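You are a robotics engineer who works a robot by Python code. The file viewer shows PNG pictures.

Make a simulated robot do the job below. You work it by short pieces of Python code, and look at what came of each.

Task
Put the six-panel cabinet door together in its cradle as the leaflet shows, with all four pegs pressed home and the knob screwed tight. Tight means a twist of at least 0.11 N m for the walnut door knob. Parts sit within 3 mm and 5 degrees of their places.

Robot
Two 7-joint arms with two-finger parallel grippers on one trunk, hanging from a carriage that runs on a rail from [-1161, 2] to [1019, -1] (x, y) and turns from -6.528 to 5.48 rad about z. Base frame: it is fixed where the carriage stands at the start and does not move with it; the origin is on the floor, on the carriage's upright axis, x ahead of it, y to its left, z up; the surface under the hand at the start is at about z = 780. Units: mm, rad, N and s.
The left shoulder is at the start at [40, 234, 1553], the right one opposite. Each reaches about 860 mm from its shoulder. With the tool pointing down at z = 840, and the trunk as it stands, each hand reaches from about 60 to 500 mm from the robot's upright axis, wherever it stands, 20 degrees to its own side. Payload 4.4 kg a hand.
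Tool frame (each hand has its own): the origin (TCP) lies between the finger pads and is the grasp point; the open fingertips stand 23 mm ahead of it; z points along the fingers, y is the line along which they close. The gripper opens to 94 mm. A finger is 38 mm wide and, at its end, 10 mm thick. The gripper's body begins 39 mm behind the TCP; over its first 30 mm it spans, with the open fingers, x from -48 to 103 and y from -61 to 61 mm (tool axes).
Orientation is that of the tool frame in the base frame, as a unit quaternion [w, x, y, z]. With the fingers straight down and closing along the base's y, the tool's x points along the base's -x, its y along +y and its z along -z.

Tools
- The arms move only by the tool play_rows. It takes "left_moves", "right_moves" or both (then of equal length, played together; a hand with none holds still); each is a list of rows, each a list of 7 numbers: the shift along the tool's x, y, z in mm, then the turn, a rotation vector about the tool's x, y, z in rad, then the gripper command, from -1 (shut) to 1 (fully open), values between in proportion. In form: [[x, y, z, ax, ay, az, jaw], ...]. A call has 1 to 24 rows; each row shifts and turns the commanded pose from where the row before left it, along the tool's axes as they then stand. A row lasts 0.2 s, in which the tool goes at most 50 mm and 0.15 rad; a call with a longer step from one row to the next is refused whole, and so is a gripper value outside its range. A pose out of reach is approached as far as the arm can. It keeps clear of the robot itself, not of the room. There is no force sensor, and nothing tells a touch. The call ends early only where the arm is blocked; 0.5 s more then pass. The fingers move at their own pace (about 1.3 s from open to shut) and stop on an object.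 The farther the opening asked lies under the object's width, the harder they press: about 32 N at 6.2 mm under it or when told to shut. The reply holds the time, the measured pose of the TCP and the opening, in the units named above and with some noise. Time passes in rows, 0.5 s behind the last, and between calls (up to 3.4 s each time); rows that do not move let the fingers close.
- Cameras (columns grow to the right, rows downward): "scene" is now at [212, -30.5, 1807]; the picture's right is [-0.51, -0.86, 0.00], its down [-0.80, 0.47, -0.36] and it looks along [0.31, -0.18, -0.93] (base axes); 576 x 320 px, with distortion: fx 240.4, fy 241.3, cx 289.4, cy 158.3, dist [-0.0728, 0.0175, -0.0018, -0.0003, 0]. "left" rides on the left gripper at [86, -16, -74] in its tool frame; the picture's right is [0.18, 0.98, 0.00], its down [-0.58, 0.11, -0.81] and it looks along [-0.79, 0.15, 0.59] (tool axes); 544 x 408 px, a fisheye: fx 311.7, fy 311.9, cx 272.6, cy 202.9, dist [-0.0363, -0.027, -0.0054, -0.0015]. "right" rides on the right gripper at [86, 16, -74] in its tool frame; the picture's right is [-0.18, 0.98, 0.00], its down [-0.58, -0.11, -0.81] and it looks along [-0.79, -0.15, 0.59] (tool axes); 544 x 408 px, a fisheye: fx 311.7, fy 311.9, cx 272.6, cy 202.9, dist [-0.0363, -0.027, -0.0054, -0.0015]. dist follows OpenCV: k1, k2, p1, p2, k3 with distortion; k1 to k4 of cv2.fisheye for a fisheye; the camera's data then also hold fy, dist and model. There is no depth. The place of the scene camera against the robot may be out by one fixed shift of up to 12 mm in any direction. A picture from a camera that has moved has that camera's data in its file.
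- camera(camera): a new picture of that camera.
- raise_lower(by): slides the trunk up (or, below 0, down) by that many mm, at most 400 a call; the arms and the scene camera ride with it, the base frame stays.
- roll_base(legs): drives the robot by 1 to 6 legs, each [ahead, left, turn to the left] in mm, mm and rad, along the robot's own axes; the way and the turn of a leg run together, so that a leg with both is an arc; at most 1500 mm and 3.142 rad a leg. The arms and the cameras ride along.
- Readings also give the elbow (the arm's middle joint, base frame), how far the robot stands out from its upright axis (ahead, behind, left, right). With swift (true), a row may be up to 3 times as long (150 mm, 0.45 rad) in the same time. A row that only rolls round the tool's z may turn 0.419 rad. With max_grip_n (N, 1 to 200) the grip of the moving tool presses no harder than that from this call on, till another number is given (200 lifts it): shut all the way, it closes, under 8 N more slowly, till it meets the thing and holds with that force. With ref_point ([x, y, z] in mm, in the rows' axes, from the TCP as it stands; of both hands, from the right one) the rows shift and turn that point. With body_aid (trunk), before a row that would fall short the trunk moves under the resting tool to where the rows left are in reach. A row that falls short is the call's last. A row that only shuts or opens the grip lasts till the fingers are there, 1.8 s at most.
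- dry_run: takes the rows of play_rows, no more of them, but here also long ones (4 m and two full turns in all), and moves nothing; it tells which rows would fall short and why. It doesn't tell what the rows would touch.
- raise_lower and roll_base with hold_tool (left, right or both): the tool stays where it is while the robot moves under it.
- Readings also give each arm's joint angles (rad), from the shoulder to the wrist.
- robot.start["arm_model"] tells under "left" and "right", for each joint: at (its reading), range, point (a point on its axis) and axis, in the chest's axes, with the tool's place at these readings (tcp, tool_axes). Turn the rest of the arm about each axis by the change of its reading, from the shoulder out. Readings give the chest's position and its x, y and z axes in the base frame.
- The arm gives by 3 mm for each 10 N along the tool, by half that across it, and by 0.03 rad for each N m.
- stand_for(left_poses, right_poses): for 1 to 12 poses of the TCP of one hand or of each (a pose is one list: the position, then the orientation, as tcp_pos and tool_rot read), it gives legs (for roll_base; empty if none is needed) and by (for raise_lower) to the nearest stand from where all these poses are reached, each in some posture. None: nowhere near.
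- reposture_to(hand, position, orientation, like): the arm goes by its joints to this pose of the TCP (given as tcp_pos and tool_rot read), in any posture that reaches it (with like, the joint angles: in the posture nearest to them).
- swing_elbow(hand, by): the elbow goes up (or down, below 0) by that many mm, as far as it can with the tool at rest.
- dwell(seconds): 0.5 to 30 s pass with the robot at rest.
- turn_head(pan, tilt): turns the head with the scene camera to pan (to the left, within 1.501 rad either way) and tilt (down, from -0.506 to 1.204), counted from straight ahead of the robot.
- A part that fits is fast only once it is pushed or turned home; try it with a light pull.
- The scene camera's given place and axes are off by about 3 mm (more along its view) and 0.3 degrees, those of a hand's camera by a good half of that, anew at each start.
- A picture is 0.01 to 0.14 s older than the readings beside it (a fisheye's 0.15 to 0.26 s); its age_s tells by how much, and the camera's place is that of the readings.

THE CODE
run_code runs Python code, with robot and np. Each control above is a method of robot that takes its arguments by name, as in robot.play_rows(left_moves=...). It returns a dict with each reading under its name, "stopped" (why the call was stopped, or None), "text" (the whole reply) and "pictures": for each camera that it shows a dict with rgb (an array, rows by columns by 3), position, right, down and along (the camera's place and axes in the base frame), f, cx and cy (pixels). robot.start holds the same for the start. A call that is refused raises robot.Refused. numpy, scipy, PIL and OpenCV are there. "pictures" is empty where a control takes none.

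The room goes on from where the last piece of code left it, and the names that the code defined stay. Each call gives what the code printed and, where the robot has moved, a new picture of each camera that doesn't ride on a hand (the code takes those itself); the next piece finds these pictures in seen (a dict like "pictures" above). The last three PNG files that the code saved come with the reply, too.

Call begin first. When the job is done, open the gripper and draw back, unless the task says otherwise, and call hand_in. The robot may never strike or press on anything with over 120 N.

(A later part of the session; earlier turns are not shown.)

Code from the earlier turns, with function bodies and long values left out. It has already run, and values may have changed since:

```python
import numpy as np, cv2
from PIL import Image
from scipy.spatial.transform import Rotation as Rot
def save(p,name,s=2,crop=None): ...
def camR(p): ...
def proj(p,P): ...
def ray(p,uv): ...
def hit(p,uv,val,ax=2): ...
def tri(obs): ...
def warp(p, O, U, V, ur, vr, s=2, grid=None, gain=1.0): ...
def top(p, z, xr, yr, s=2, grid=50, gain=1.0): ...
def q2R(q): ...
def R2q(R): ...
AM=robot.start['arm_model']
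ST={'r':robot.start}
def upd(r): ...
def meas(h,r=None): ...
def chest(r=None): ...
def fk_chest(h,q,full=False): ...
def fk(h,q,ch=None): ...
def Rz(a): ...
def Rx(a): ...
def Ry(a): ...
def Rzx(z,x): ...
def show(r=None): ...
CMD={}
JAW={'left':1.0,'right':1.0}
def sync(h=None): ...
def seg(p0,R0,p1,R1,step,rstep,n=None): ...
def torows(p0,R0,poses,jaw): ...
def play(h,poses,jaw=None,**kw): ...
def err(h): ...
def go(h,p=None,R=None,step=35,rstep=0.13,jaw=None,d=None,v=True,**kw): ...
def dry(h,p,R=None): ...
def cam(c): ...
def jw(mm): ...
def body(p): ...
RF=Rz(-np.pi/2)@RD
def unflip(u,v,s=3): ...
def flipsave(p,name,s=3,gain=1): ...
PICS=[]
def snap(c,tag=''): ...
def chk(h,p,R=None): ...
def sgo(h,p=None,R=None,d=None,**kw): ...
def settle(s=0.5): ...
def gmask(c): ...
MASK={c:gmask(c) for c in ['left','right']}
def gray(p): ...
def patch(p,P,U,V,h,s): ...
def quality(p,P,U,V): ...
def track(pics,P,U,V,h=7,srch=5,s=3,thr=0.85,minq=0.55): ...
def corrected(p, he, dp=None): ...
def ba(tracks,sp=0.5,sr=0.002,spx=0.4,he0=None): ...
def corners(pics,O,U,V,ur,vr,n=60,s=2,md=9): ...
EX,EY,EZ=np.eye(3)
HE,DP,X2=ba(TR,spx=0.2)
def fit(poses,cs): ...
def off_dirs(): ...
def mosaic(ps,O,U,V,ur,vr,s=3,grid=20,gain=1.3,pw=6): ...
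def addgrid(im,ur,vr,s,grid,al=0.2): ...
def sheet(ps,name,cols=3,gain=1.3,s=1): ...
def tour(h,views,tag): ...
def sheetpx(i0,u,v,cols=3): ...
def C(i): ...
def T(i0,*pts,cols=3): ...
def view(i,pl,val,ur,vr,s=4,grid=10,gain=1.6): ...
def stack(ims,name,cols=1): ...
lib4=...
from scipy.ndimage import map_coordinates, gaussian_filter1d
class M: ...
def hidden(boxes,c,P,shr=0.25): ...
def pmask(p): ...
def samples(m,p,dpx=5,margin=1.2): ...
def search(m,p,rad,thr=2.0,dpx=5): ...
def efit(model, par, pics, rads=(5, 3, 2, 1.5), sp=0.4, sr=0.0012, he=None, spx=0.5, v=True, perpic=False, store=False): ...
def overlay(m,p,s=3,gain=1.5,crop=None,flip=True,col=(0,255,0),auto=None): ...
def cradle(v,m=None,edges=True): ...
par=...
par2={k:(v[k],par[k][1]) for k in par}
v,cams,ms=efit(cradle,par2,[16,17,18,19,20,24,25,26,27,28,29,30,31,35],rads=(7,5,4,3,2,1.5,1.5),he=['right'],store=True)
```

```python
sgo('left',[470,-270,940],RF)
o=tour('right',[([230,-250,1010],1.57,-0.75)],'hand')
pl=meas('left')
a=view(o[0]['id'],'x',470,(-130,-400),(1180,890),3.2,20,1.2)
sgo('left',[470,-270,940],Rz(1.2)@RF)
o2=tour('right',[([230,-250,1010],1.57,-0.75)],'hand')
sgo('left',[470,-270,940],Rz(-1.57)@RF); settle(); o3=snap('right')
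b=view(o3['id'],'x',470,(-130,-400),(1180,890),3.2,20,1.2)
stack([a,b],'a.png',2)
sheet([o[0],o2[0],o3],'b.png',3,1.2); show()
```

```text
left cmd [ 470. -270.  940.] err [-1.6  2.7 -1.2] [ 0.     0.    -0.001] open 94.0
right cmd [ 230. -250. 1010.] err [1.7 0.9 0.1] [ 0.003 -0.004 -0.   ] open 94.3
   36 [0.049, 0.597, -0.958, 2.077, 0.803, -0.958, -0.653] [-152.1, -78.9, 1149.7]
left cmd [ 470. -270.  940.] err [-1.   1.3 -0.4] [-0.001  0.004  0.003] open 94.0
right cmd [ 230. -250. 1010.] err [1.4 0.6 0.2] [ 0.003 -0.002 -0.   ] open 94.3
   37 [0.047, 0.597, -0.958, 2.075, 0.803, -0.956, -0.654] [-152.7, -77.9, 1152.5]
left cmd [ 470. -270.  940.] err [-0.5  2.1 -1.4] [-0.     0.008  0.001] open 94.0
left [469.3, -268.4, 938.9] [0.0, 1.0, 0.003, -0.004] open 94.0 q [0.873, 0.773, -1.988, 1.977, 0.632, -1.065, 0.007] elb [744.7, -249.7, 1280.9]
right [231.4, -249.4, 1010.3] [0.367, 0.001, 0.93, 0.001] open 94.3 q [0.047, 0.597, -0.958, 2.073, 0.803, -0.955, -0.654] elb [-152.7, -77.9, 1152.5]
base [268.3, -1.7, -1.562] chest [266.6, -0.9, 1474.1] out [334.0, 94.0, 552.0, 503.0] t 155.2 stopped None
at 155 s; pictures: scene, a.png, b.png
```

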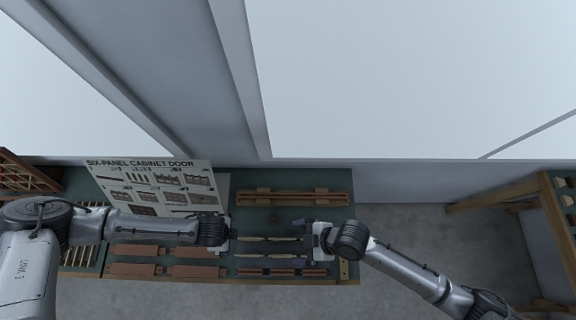

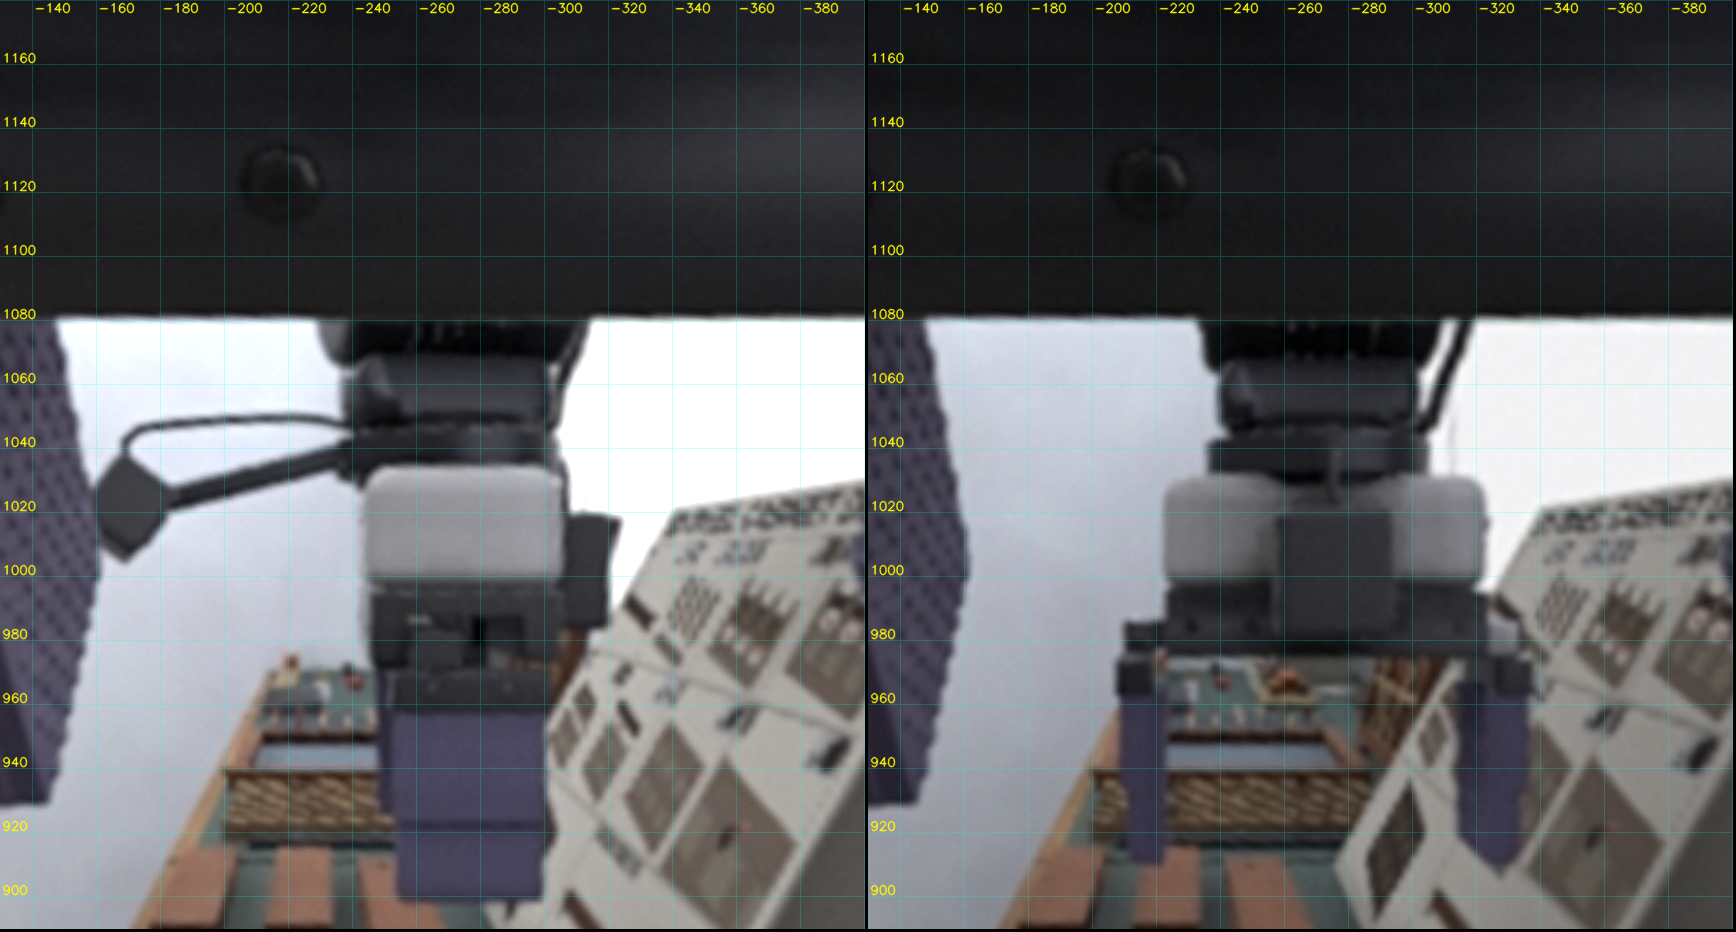

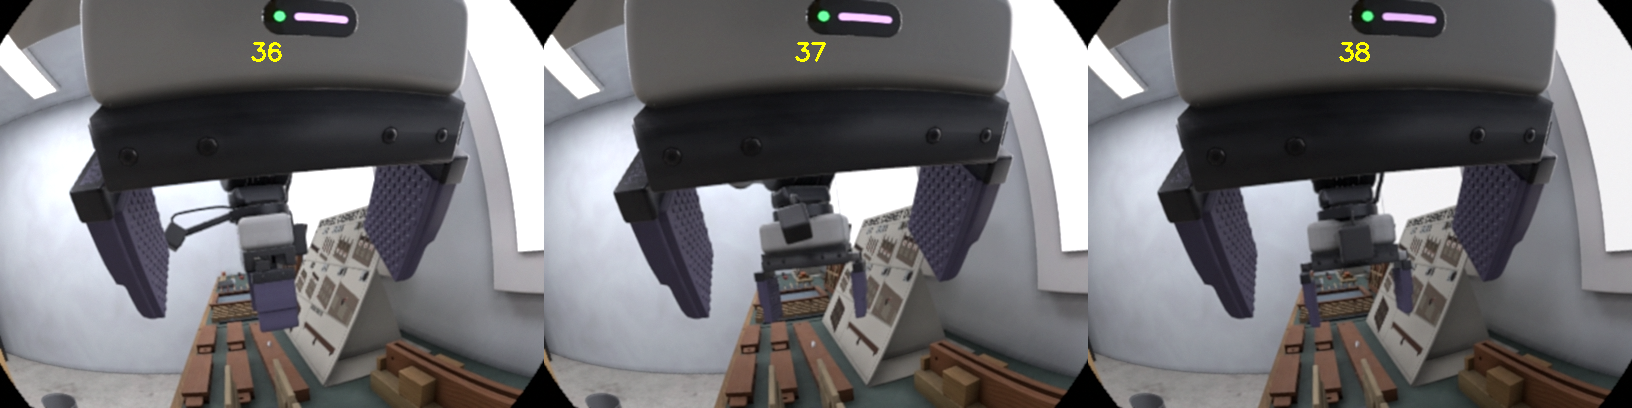

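```python
lib5=r'''
LIM={h:np.array(AM[h]['range']) for h in AM}
def ikstep(h,q,p,R,ch=None,it=30,bias=None):
    c,Cm=ch or chest(); pl=Cm.T@(np.array(p)-c); Rl=Cm.T@R; q=np.array(q,float); lo,hi=LIM[h].T
    for k in range(it):
        pp,RR,pts,axs=fk_chest(h,q,True)
        e=np.concatenate([(pl-pp)/300,Rot.from_matrix(Rl@RR.T).as_rotvec()])
        if np.abs(e).max()<3e-4 and (bias is None or k>it-8): break
        J=np.vstack([np.cross(axs,pp-pts).T/300,axs.T]); mg=np.minimum(q-lo,hi-q); w=np.clip(mg/0.3,0.02,1)
        Jw=J*w; Jp=w[:,None]*(Jw.T@np.linalg.inv(Jw@Jw.T+1e-4*np.eye(6))); dq=Jp@e
        if bias is not None and k<it-10: dq+=(np.eye(7)-Jp@J)@(0.3*(bias-q))
        dq*=min(1,0.3/max(np.abs(dq).max(),1e-9)); q=np.clip(q+dq,lo,hi)
    return q,np.abs(e).max()
def gboxes(h,opening):
    g=opening/2; sy=-1 if h=='left' else 1
    return [((-19,19),(g,g+10),(3,23)),((-19,19),(-g-10,-g),(3,23)),((-19,19),(g,g+13.5),(-39,3)),((-19,19),(-g-13.5,-g),(-39,3)),
            ((-23,23),(-max(g+13,44),max(g+13,44)),(-50,-38)),((-28,28),(-45,45),(-98,-40)),((-49,-27),(-17,17),(-82,-42)),((-34,34),(-34,34),(-130,-98)),
            ((86,113),(sy*17-16,sy*17+16),(-98,-64)),((30,90),(min(0,sy*17)-5,max(0,sy*17)+5),(-110,-80))]
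def addgrip(m,h,pose,opening,edges=False,grow=0):
    for b in gboxes(h,opening): m.cube(*[(a[0]-grow,a[1]+grow) for a in b],F=pose,edges=edges)
    return m
def boxpts(b,st=9):
    ax=[np.linspace(a[0],a[1],max(2,int(abs(a[1]-a[0])/st)+2)) for a in b]; P=np.stack(np.meshgrid(*ax),-1).reshape(-1,3)
    lo=np.array([min(a) for a in b]); hi=np.array([max(a) for a in b]); return P[((P==lo)|(P==hi)).any(1)]
def sdist(P,box):
    t,R,lo,hi=box; q=np.abs((P-t)@R-(lo+hi)/2)-(hi-lo)/2
    return np.linalg.norm(np.maximum(q,0),axis=1)+np.minimum(q.max(1),0)
def B(xr,yr,zr,F=None): m=M(); m.cube(xr,yr,zr,F,False); return m.box[0]
OBS={'table':B((15,3000),(-560,-100),(700,780)),'wall':B((-2000,3000),(-700,-548),(0,3000)),'window':B((-2000,3000),(-700,-528),(880,3000)),
 'leaflet':B((506,936),(-12,3),(0,318),(np.array([0,-330,780.]),Rx(0.53))),'leafback':B((506,936),(-530,-420),(780,930)),
 'cradle':B((45,471),(-449,-387),(780,812)),'blockL':B((342,394),(-449,-387),(780,843)),'blockR':B((122,174),(-449,-387),(780,843)),'stile':B((54,462),(-429,-407),(780,851)),
 'panels1':B((125,460),(-275,-257),(780,869)),'panels2':B((125,460),(-217,-200),(780,869)),'muntins':B((130,460),(-165,-135),(780,815)),'rack':B((125,470),(-285,-128),(780,797)),
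 'rails':B((480,950),(-306,-128),(780,802)),'knob':B((312,344),(-357,-325),(780,816)),'peg1':B((174,190),(-339,-323),(780,816)),'peg2':B((252,272),(-305,-285),(780,816)),'peg3':B((98,118),(-128,-108),(780,816)),
 'pegblock':B((62,98),(-292,-122),(780,803)),'nextbench':B((965,3000),(-560,-100),(780,830))}
GP={}
def bodypts(h,q,pose,opening,ch=None):
    key=(h,round(opening))
    if key not in GP: GP[key]=np.vstack([boxpts(b) for b in gboxes(h,round(opening))])
    G=pose[0]+GP[key]@pose[1].T; _,_,pts=fk(h,q,ch); sh,el,wr=pts[1],pts[3],pts[5]; t=np.linspace(0,1,10)[:,None]
    A=np.vstack([sh+(el-sh)*t,pts[4]+(wr-pts[4])*t,[el,wr]]); r=np.array([62]*10+[48]*10+[85,60.])
    return G,A,r
def clear(h,q,pose,opening,skip=(),held=None,other=True):
    G,A,r=bodypts(h,q,pose,opening); out={}
    if held is not None: Hh=pose[0]+held@pose[1].T
    for k,b in OBS.items():
        if k in skip: continue
        out['hand-'+k]=sdist(G,b).min(); out['arm-'+k]=(sdist(A,b)-r).min()
        if held is not None: out['held-'+k]=sdist(Hh,b).min()
    if other:
        from scipy.spatial.distance import cdist
        o='left' if h=='right' else 'right'; G2,A2,r2=bodypts(o,ST['r'][o+'_joint angles'],meas(o),ST['r'][o+'_opening'])
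        P1=np.vstack([G[::3],A]); R1=np.concatenate([np.zeros(len(G[::3])),r]); P2=np.vstack([G2[::3],A2]); R2=np.concatenate([np.zeros(len(G2[::3])),r2])
        out['other']=(cdist(P1,P2)-R1[:,None]-R2[None]).min()
        if held is not None: out['held-other']=(cdist(Hh[::2],P2)-R2[None]).min()
    return out
HELD={'left':None,'right':None}
def sim(h,ways,q=None,start=None,skip=(),opening=None,v=True,thr=15,other=True):
    q=np.array(ST['r'][h+'_joint angles'] if q is None else q); p0,R0=start or CMD[h]; op=opening if opening is not None else max(ST['r'][h+'_opening'],0); worst={}; emax=0
    for p1,R1 in ways:
        p1=np.array(p1,float); w={}
        for p,R in seg(p0,R0,p1,R1,20,0.12):
            q,e=ikstep(h,q,p,R); emax=max(emax,e)
            for k,d in clear(h,q,(p,R),op,skip,HELD[h],other).items(): w[k]=min(w.get(k,1e9),d); worst[k]=min(worst.get(k,1e9),d)
        if v: print('  ->',np.round(p1),'q',np.round(q,2),'e',round(emax,4),{k:round(float(d),1) for k,d in w.items() if d<thr})
        p0,R0=p1,R1
    return q,worst,emax
def mv(h,p=None,R=None,d=None,skip=(),mind=4,**kw):
    p=CMD[h][0] if p is None else np.array(p,float); R=CMD[h][1] if R is None else R
    if d is not None: p=p+np.array(d,float)
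    q,w,e=sim(h,[(p,R)],skip=skip,v=False); bad={k:round(float(x),1) for k,x in w.items() if x<(mind if not k.startswith('arm') else 8)}
    if bad: raise RuntimeError('too near: %s'%bad)
    return sgo(h,p,R,**kw)
'''
open('lib5.py','w').write(lib5); exec(lib5)
tl=0.175
RP=lambda: Rzx([0,-np.cos(tl),-np.sin(tl)],[0,0,1])
Rpick_p=Rzx([-np.sin(tl),0,-np.cos(tl)],[1,0,0])   # upper end = +x
Rpick_m=Rzx([np.sin(tl),0,-np.cos(tl)],[-1,0,0])   # upper end = -x
for xs in [442,319,196,73]:
    print(xs); sim('left',[([620,-148,900],Rpick_p),([620,-148,809],Rpick_p),([620,-148,960],Rpick_p),([480,-300,1050],RP()),([xs,-400,1050],RP()),([xs,-400,955],RP())],opening=40,other=False)
```

```text
442
  -> [ 620. -148.  900.] q [ 0.67  1.16 -2.08  1.92  0.3  -0.52 -0.04] e 0.0 {}
  -> [ 620. -148.  809.] q [ 0.52  0.96 -2.03  1.58  0.25 -0.38  0.04] e 0.0 {'hand-table': 3.0, 'hand-rails': -10.9}
  -> [ 620. -148.  960.] q [ 0.78  1.29 -2.12  2.12  0.37 -0.61 -0.13] e 0.0 {'hand-rails': -0.1}
  -> [ 480. -300. 1050.] q [ 0.86  0.7  -2.36  2.08 -0.91 -1.87 -0.97] e 0.0 {}
  -> [ 442. -400. 1050.] q [ 1.01  0.58 -2.3   1.94 -0.68 -1.73 -0.91] e 0.0 {}
  -> [ 442. -400.  955.] q [ 0.85  0.47 -2.3   1.6  -0.7  -1.65 -0.75] e 0.0 {}
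319
  -> [ 620. -148.  900.] q [ 0.67  1.16 -2.08  1.92  0.3  -0.52 -0.04] e 0.0 {}
  -> [ 620. -148.  809.] q [ 0.52  0.96 -2.03  1.58  0.25 -0.38  0.04] e 0.0 {'hand-table': 3.0, 'hand-rails': -10.9}
  -> [ 620. -148.  960.] q [ 0.78  1.29 -2.12  2.12  0.37 -0.61 -0.13] e 0.0 {'hand-rails': -0.1}
  -> [ 480. -300. 1050.] q [ 0.86  0.7  -2.36  2.08 -0.91 -1.87 -0.97] e 0.0 {}
  -> [ 319. -400. 1050.] q [ 0.92  0.31 -2.15  1.82 -0.58 -1.8  -1.06] e 0.0 {}
  -> [ 319. -400.  955.] q [ 0.78  0.22 -2.19  1.48 -0.62 -1.68 -0.89] e 0.0 {}
196
  -> [ 620. -148.  900.] q [ 0.67  1.16 -2.08  1.92  0.3  -0.52 -0.04] e 0.0 {}
  -> [ 620. -148.  809.] q [ 0.52  0.96 -2.03  1.58  0.25 -0.38  0.04] e 0.0 {'hand-table': 3.0, 'hand-rails': -10.9}
  -> [ 620. -148.  960.] q [ 0.78  1.29 -2.12  2.12  0.37 -0.61 -0.13] e 0.0 {'hand-rails': -0.1}
  -> [ 480. -300. 1050.] q [ 0.86  0.7  -2.36  2.08 -0.91 -1.87 -0.97] e 0.0 {}
  -> [ 196. -400. 1050.] q [ 0.85  0.03 -2.05  1.58 -0.51 -1.8  -1.15] e 0.0 {}
  -> [ 196. -400.  955.] q [ 0.71 -0.06 -2.11  1.21 -0.55 -1.64 -0.97] e 0.0 {}
73
  -> [ 620. -148.  900.] q [ 0.67  1.16 -2.08  1.92  0.3  -0.52 -0.04] e 0.0 {}
  -> [ 620. -148.  809.] q [ 0.52  0.96 -2.03  1.58  0.25 -0.38  0.04] e 0.0 {'hand-table': 3.0, 'hand-rails': -10.9}
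  -> [ 620. -148.  960.] q [ 0.78  1.29 -2.12  2.12  0.37 -0.61 -0.13] e 0.0 {'hand-rails': -0.1}
  -> [ 480. -300. 1050.] q [ 0.86  0.7  -2.36  2.08 -0.91 -1.87 -0.97] e 0.0 {}
  -> [  73. -400. 1050.] q [ 0.76 -0.28 -1.98  1.18 -0.48 -1.68 -1.19] e 0.0 {}
  -> [  73. -400.  955.] q [ 0.5  -0.39 -1.87  0.67 -0.76 -1.4  -1.03] e 0.0001 {}
at 155 s; pictures: none, as the robot has not moved
```

```python
RL=dict(L=168,w=38,t=22,tl=26,tw=24,tt=6,hz=16,hr=3.1)
def rail(m,F,d=None,hole=False,edges=True,ends=(0,1)):
    d=d or RL; w=d['w']/2; t=d['t']/2; L=d['L']
    m.cube((-w,w),(-t,t),(0,L),F,edges)
    for e in ends:
        z0,sg=(0,-1) if e==0 else (L,1); a=d['tw']/2; b=d['tt']/2
        m.cube((-a,a),(-b,b),(z0,z0+sg*d['tl']),F,False)
        if edges:
            for sx in (-1,1):
                for sy in (-1,1): m.line([sx*a,sy*b,z0],[sx*a,sy*b,z0+sg*(d['tl']-2)],F)
            for sy in (-1,1): m.line([-a+2,sy*(b-d.get('ch',1)),z0+sg*d['tl']],[a-2,sy*(b-d.get('ch',1)),z0+sg*d['tl']],F)
            if hole: m.circ([0,b,z0+sg*d['hz']],1,d['hr'],F)
    return m
RPX=np.array([[0,1,0],[0,0,1],[1,0,0.]]).T
def topstile(m,F,v,edges=True):
    L=v['SL']/2; m.cube((-L,L),(-11,11),(0,v['sw']),F,edges)
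    if edges:
        for sg in (-1,1): m.circ([sg*v['shx'],11,v['shz']],1,3.1,F)
    return m
def railscene(v):
    m=M()
    for k in 'ABCD': rail(m,(np.array([v[k+'x'],v[k+'y'],v['z']]),Rz(v[k+'a'])@RPX),v,k in 'BC')
    topstile(m,(np.array([v['Sx'],v['Sy'],v['z']]),Rz(v['Sa'])@Rx(np.pi/2)),v)
    return m
par=dict(z=(791,1),L=(168,1),w=(38,1),t=(22,.5),tl=(26,1),tw=(24,1),tt=(6,.5),hz=(16,1),hr=(3.1,.5),Sx=(688.5,2),Sy=(-258,2),Sa=(.034,.01),SL=(407,1),sw=(40,1),shx=(184.5,1),shz=(16,1))
for k,x,y in [('A',519.5,-148.3),('B',754,-148.5),('C',519.5,-214.4),('D',754,-214.4)]: par.update({k+'x':(x,2),k+'y':(y,2),k+'a':(0,.01)})
RS,cams,ms=efit(railscene,par,list(range(14)),rads=(3,2,1.5,1.5),he=['left'])
stack([overlay(ms[0],cams[k],3,1.5,(0,0,544,240)) for k in (1,5)],'a.png')
```

```text
z=791.18(0.63)  L=168.28(0.22)  w=37.94(0.06)  t=21.54(0.09)  tl=26.19(0.06)  tw=23.88(0.06)  tt=5.51(0.10)  hz=16.15(0.05)  hr=3.30(0.03)  Sx=687.72(0.22)  Sy=-258.27(0.20)  Sa=0.0349(0.0014)  SL=407.37(0.55)  sw=39.85(0.09)  shx=184.82(0.25)  shz=15.90(0.09)  Ax=518.47(0.35)  Ay=-148.23(0.35)  Aa=-0.0006(0.0014)  Bx=754.13(0.23)  By=-148.36(0.22)  Ba=-0.0005(0.0014)  Cx=518.36(0.33)  Cy=-214.34(0.34)  Ca=-0.0004(0.0014)  Dx=753.98(0.20)  Dy=-214.50(0.19)  Da=-0.0008(0.0014)
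   pic (0, 551, 0.11) dp [ 0.12 -0.11  0.07] [0.1 1.  1.6]
   pic (1, 764, 0.11) dp [ 0.03 -0.07  0.28] [-0.1  0.   0.3]
   pic (2, 640, 0.11) dp [-0.17 -0.09  0.59] [-0.6 -0.9 -0.4]
   pic (3, 715, 0.1) dp [-0.14  0.25  0.4 ] [-0.2 -0.1 -0.4]
   pic (4, 416, 0.15) dp [ 0.61 -0.07 -0.5 ] [0.5 0.1 0.4]
   pic (5, 379, 0.11) dp [-0.42 -0.39 -0.19] [-0.5  0.1  1.3]
   pic (6, 387, 0.13) dp [-0.08  0.17  0.54] [ 0.9 -0.5  0.7]
   pic (7, 305, 0.12) dp [ 0.45 -0.1  -0.3 ] [-0.1 -0.9 -1. ]
   pic (8, 446, 0.14) dp [ 0.35  0.44 -0.6 ] [ 1.3 -0.7 -1.4]
   pic (9, 494, 0.09) dp [ 0.1  -0.15  0.12] [-0.4 -0.1 -1. ]
   pic (10, 394, 0.12) dp [-0.38  0.29  0.47] [ 0.   0.9 -0.4]
   pic (11, 356, 0.13) dp [ 0.25 -0.15 -0.21] [-0.2 -0.6  0.4]
   pic (12, 730, 0.12) dp [-0.3   0.06 -0.51] [ 0.7  0.5 -0.2]
   pic (13, 507, 0.11) dp [-0.29 -0.08 -0.19] [0.1 0.8 0.3]
left [2.1395, -0.2993, -3.5444, -0.0018, 0.001, -0.0006] [0.262, 0.5052, 0.4616, 0.0007, 0.0011, 0.0009]
at 155 s; pictures: a.png
```

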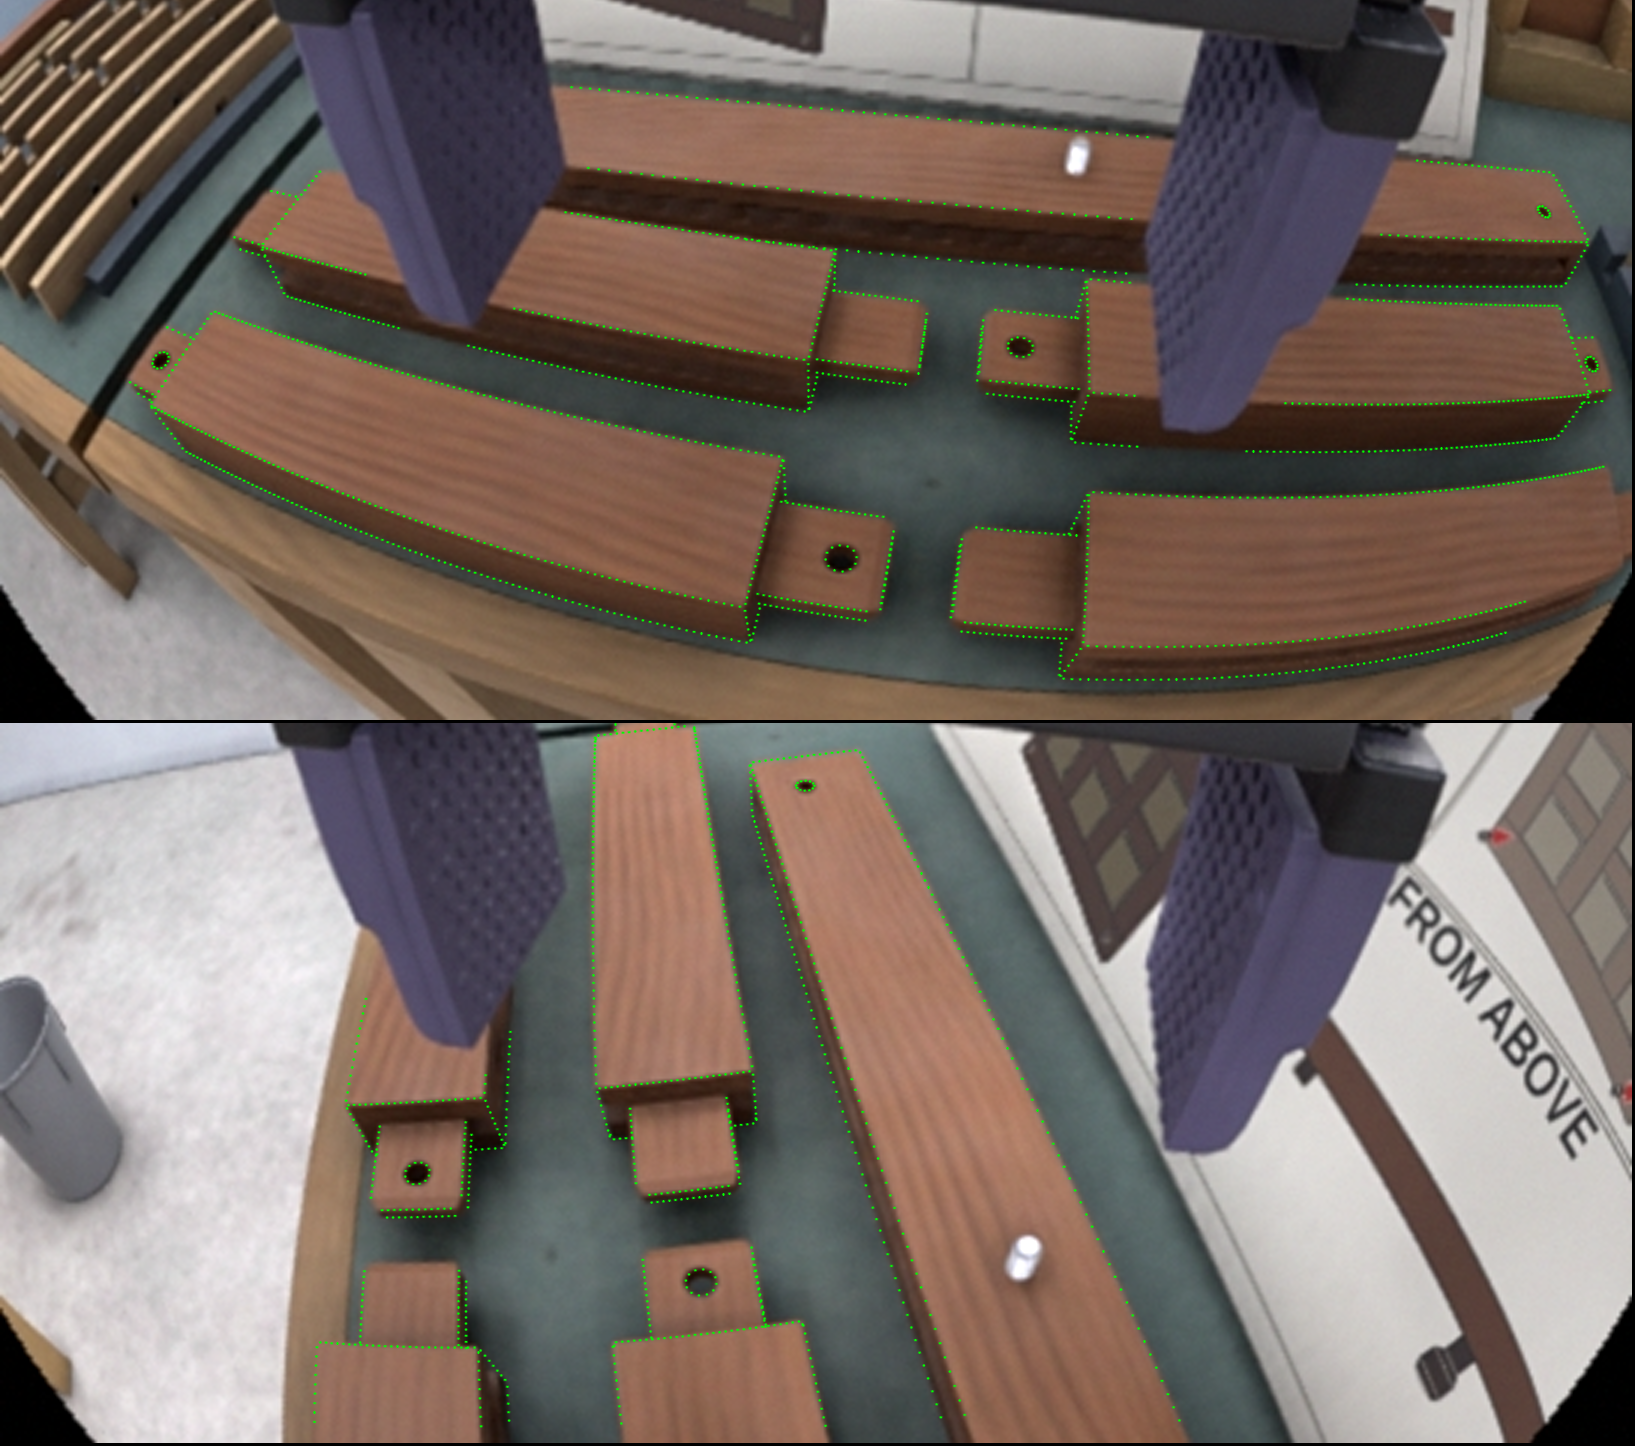

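```python
HE['left']=np.array([2.12,-0.5,-3.4,-0.0022,0.001,-0.0004])
CT={}
def calcCT():
    for h in ['left','right']:
        ps=[p for p in PICS[:39] if p['cam']==h and p['tag'] in('rails','cal','sv')]
        o=np.array([p['tool'][1].T@(corrected(p,HE[h])['position']-p['tool'][0]) for p in ps])
        Rm=Rot.from_matrix([p['tool'][1].T@camR(corrected(p,HE[h])).T for p in ps]).mean().as_matrix()
        CT[h]=(o.mean(0),Rm); print(h,o.mean(0),o.std(0))
calcCT()
def toolcam(h,p=None):
    q=dict(p if p is not None else [x for x in PICS if x['cam']==h][0]); q['position']=CT[h][0]; q['right'],q['down'],q['along']=CT[h][1].T; q.pop('raw',None); return q
def cam2tool(c):
    h=c['cam']; R=camR(c).T@CT[h][1].T; return c['position']-R@CT[h][0],R
def dynmask(h,opening):
    poly=np.array([(215,0),(215,390),(450,402),(1120,470),(1175,380),(1175,280),(1190,0)])/2.5
    m=np.full((408,544),255,np.uint8); cv2.fillPoly(m,[np.round(poly).astype(np.int32)],0); m=m[::-1,::-1].copy()
    if h=='right':
        poly=np.array([(195,0),(205,300),(255,485),(1160,412),(1175,250),(1185,0)])/2.5
        m=np.full((408,544),255,np.uint8); cv2.fillPoly(m,[np.round(poly).astype(np.int32)],0); m=m[::-1,::-1].copy()
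    c=toolcam(h); g=opening/2
    bs=gboxes(h,opening)[:4]+[((-23,23),(g+4,g+14),(-45,-26)),((-23,23),(-g-14,-g-4),(-45,-26))]
    for b in bs:
        uv=proj(c,boxpts([(a[0]-0.7,a[1]+0.7) for a in b],4)); uv=uv[uv[:,0]>-1e3]
        cv2.fillConvexPoly(m,cv2.convexHull(np.round(uv).astype(np.int32)),0)
    yy,xx=np.mgrid[:408,:544]; m[np.hypot(xx-272.6,yy-202.9)>292]=0
    return cv2.erode(m,np.ones((3,3),np.uint8))
def snap(c,tag=''):
    r=robot.camera(camera=c); p=r['pictures'][c]; p['cam']=c; p['tag']=tag; p['id']=len(PICS)
    p['tools']={h:meas(h) for h in CMD}; p['cmds']=dict(CMD); p['opens']={h:ST['r'][h+'_opening'] for h in CMD}
    if c!='scene': p['tool']=meas(c); p['q']=list(ST['r'][c+'_joint angles']); p['mask']=dynmask(c,p['opens'][c])
    PICS.append(p); return p
def grip(h,mm,n=1,**kw):
    JAW[h]=jw(mm); r=upd(robot.play_rows(**{h+'_moves':[[0,0,0,0,0,0,JAW[h]]]*n},**kw)); print(h,'opening',r[h+'_opening'],'err',*err(h)); return r
RL.update(L=168.3,w=38,t=21.8,tl=26.1,tw=23.9,tt=5.7,hz=16.1,hr=3.3)
mv('right',[60,-250,1000],RF)
mv('left',[623.4,-214.3,900],Rpick_p)
grip('left',54)
mv('left',[623.4,-214.3,850]); settle(); p=snap('left','pickC')
LY={k:(RS[k+'x'],RS[k+'y'],RS[k+'a']) for k in 'ABCD'}
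def lying(v,keys):
    m=M()
    for k in keys: rail(m,(np.array([LY[k][0]+v['dx'],LY[k][1]+v['dy'],791+v['dz']]),Rz(LY[k][2])@RPX),RL,k in 'BC')
    topstile(m,(np.array([RS['Sx']+v['dx'],RS['Sy']+v['dy'],791+v['dz']]),Rz(RS['Sa'])@Rx(np.pi/2)),RS)
    return m
Z3=dict(dx=(0,.01),dy=(0,.01),dz=(0,.01))
v,cams,ms=efit(lambda v:lying(v,'ABCD'),Z3,[p],rads=(8,5,3,2,1.5),sp=2,sr=0.004)
pt,Rt=cam2tool(cams[0]); print('true tool',np.round(pt,2),np.round(Rot.from_matrix(Rt@CMD['left'][1].T).as_rotvec(),4))
m=addgrip(ms[0],'left',(pt,Rt),p['opens']['left'],True); c=dict(cams[0]); c['mask']=np.full((408,544),255,np.uint8)
Image.fromarray(overlay(m,c,3,1.5,(0,0,544,290))).save('a.png')
```

```text
left [ 89.45167585 -15.52442744 -76.11882575] [0.68312261 0.84545697 0.8591368 ]
right [ 86.9381817   18.24296115 -77.47159192] [1.01440971 0.96516924 0.95309824]
right cmd [  60. -250. 1000.] err [0.3 2.8 1.2] [ 0.006 -0.008  0.   ] open 94.3
left cmd [ 623.4 -214.3  900. ] err [-1.6  2.8 -1.2] [0.    0.005 0.004] open 94.0
left opening 54.1 err [-1.2  2.3 -1.1] [0.    0.005 0.004]
left cmd [ 623.4 -214.3  850. ] err [-0.5  2.5 -2.2] [0.    0.005 0.004] open 54.1
dx=0.0000(0.0100)  dy=-0.0000(0.0100)  dz=0.0000(0.0100)
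   pic (39, 241, 0.19) dp [-0.76  0.79 -0.21] [2.3 0.4 0.5]
true tool [ 621.58 -213.29  847.68] [0.0008 0.0071 0.0049]
at 162 s; pictures: scene, a.png
```

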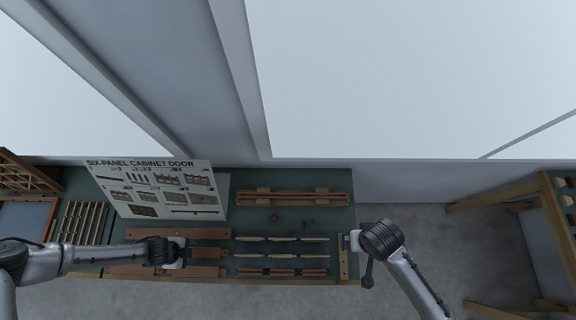

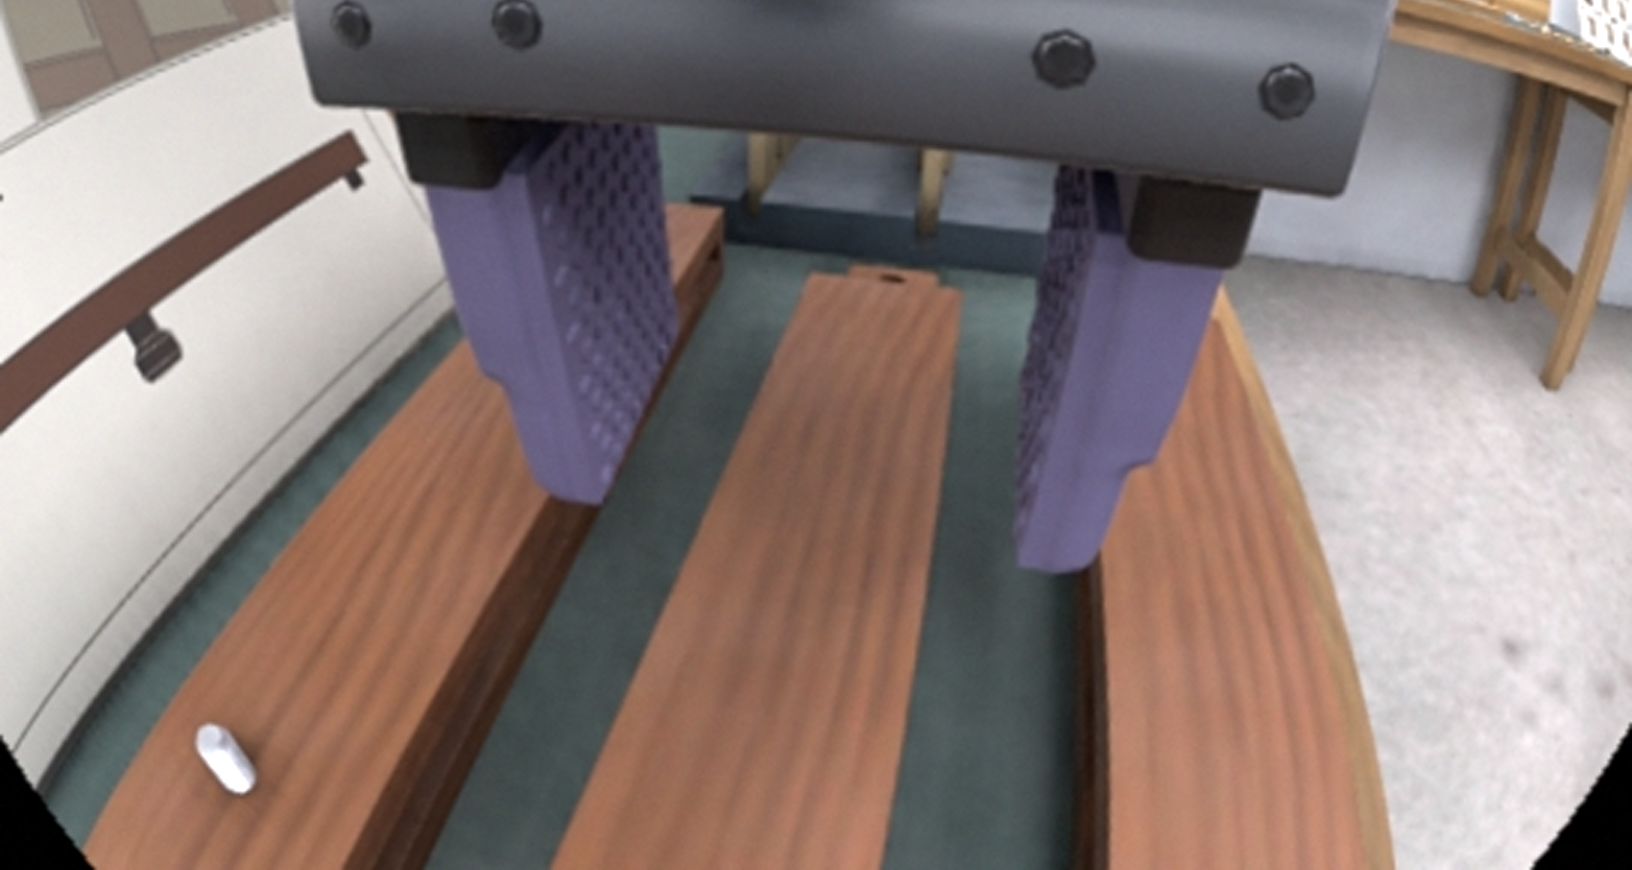

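```python
def resync(h,g=0.4,pose=None):
    p,R=pose or meas(h); p0,R0=CMD[h]
    CMD[h]=(p0+g*(p-p0),Rot.from_rotvec(g*Rot.from_matrix(R@R0.T).as_rotvec()).as_matrix()@R0)
def fingers(m,pose,opening,edges=True):
    for b in gboxes('left',opening)[:4]: m.cube(*b,F=pose,edges=edges)
    return m
m=fingers(lying(v,'ABCD'),(pt,Rt),p['opens']['left']); c=dict(cams[0]); c['mask']=np.full((408,544),255,np.uint8)
Image.fromarray(overlay(m,c,3,1.5,(0,0,544,290))).save('a.png')
resync('left',1.0,(pt,Rt))
mv('left',[623.4,-214.3,825],Rpick_p,skip=('rails',))
mv('left',[623.4,-214.3,809],skip=('rails','table'),step=8)
grip('left',0); p1=snap('left','gripC')
go('left',d=[0,0,30],step=10); go('left',d=[0,0,70]); settle(); p2=snap('left','heldC')
sheet([p1,p2],'b.png',2,1.3,1.6)
```

```text
left cmd [ 623.4 -214.3  825. ] err [0.7 2.2 1.5] [-0.    -0.001 -0.004] open 54.1
left cmd [ 623.4 -214.3  809. ] err [0.5 2.4 1.8] [-0.    -0.001 -0.004] open 54.1
left opening 37.8 err [0.2 2.2 1.9] [-0.002 -0.001 -0.004]
left cmd [ 623.4 -214.3  839. ] err [ 1.7 -0.5  2. ] [-0.002 -0.001 -0.004] open 37.8
left cmd [ 623.4 -214.3  909. ] err [ 0.6  1.3 -0.1] [-0.    -0.003 -0.004] open 37.8
at 167 s; pictures: scene, a.png, b.png
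```

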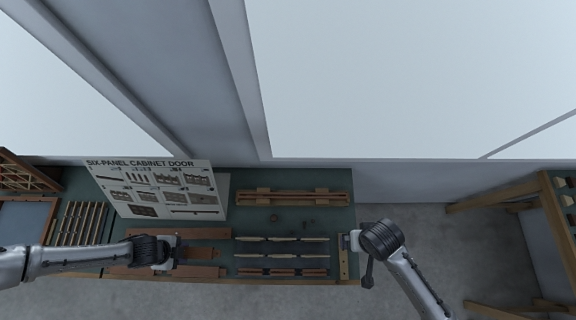

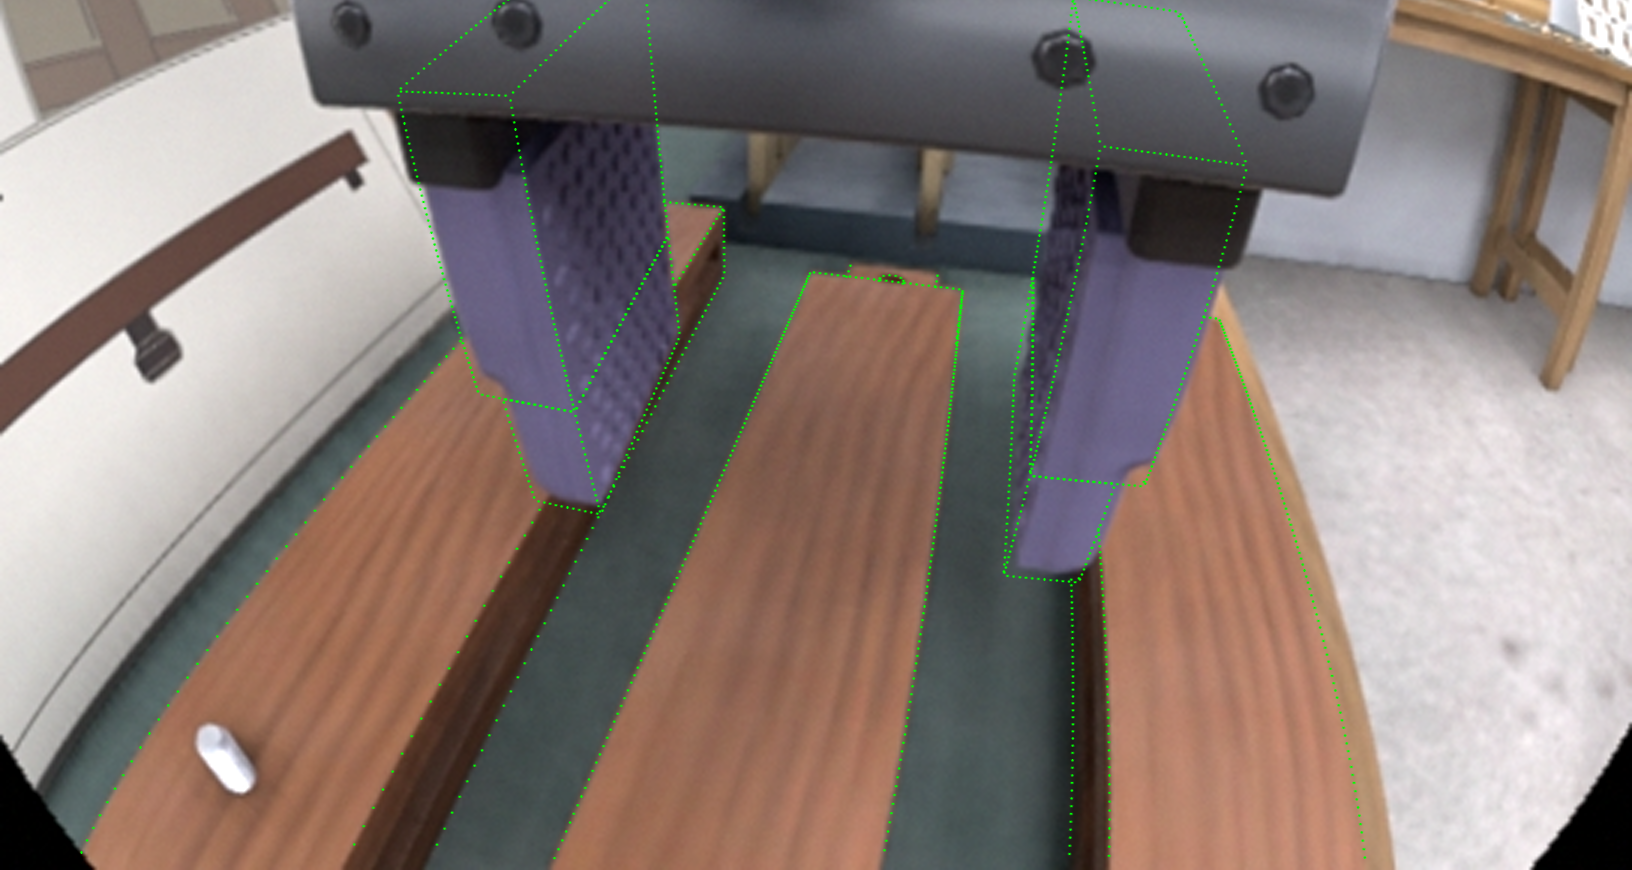

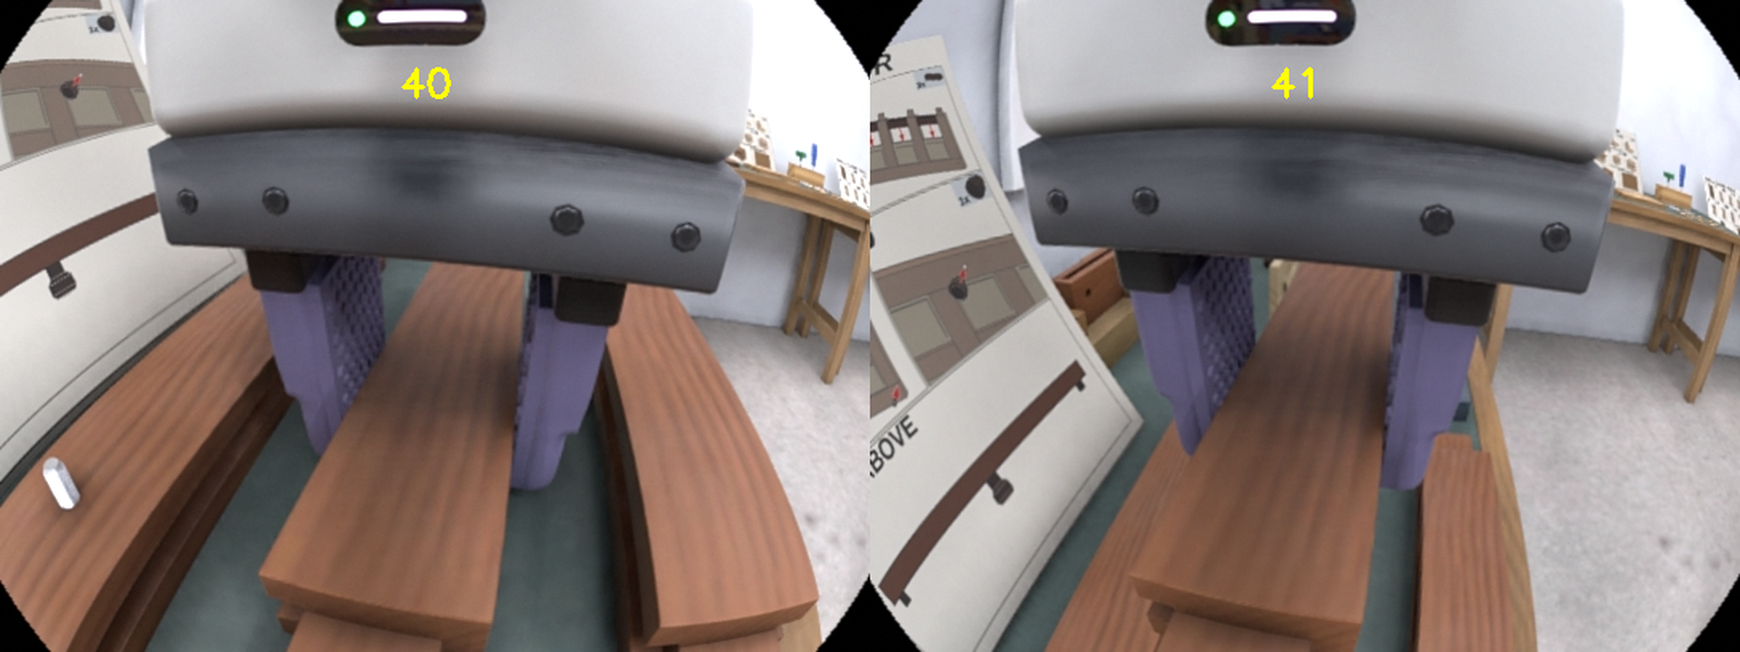

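```python
def posepar(pre='',sp=3,sr=0.03): return {pre+k:(0,s) for k,s in zip(['x','y','z','a','b','c'],[sp]*3+[sr]*3)}
def vary(F,v,pre=''): return (F[0]+np.array([v[pre+k] for k in 'xyz']),Rot.from_rotvec([v[pre+k] for k in 'abc']).as_matrix()@F[1])
def mul(A,B_): return (A[0]+A[1]@B_[0],A[1]@B_[1])
def inv(A): return (-A[1].T@A[0],A[1].T)
def rv(R): return Rot.from_matrix(R).as_rotvec()
def inhand(p,build,F0,sp=3,sr=0.03,rads=(10,6,3,2,1.5),extra=None):
    # pose of a held thing in the tool frame, from the hand's own picture
    T=cam2tool(corrected(p,HE[p['cam']])); par=posepar('',sp,sr); par.update(extra or {})
    v,cams,ms=efit(lambda v:build(M(),mul(T,vary(F0,v)),v),par,[p],rads=rads,sp=1e-3,sr=1e-6)
    return vary(F0,v),cams[0],ms[0],v
F0=mul(inv((np.array([623.4,-214.3,809]),Rpick_p)),(np.array([LY['C'][0],LY['C'][1],791]),RPX))
for pp in (p1,p2):
    FH,c,m,v=inhand(pp,lambda m,F,v:rail(m,F,RL,True),F0)
    print('grasp point in tool',np.round(FH[0]+FH[1]@[0,0,105],2))
Image.fromarray(overlay(m,c,3,1.3,(0,0,544,290))).save('a.png')
```

```text
x=-0.62(0.19)  y=-1.05(0.53)  z=0.03(0.94)  a=0.0081(0.0098)  b=-0.0068(0.0051)  c=0.0015(0.0025)
   pic (40, 71, 0.11) dp [ 0. -0. -0.] [-0. -0.  0.]
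grasp point in tool [ 2.59 -0.71 18.47]
x=-0.72(0.21)  y=-1.15(0.58)  z=-0.02(1.05)  a=0.0077(0.0111)  b=-0.0084(0.0056)  c=0.0025(0.0027)
   pic (41, 70, 0.15) dp [ 0. -0. -0.] [-0. -0.  0.]
grasp point in tool [ 2.53 -0.72 18.57]
at 167 s; pictures: a.png
```

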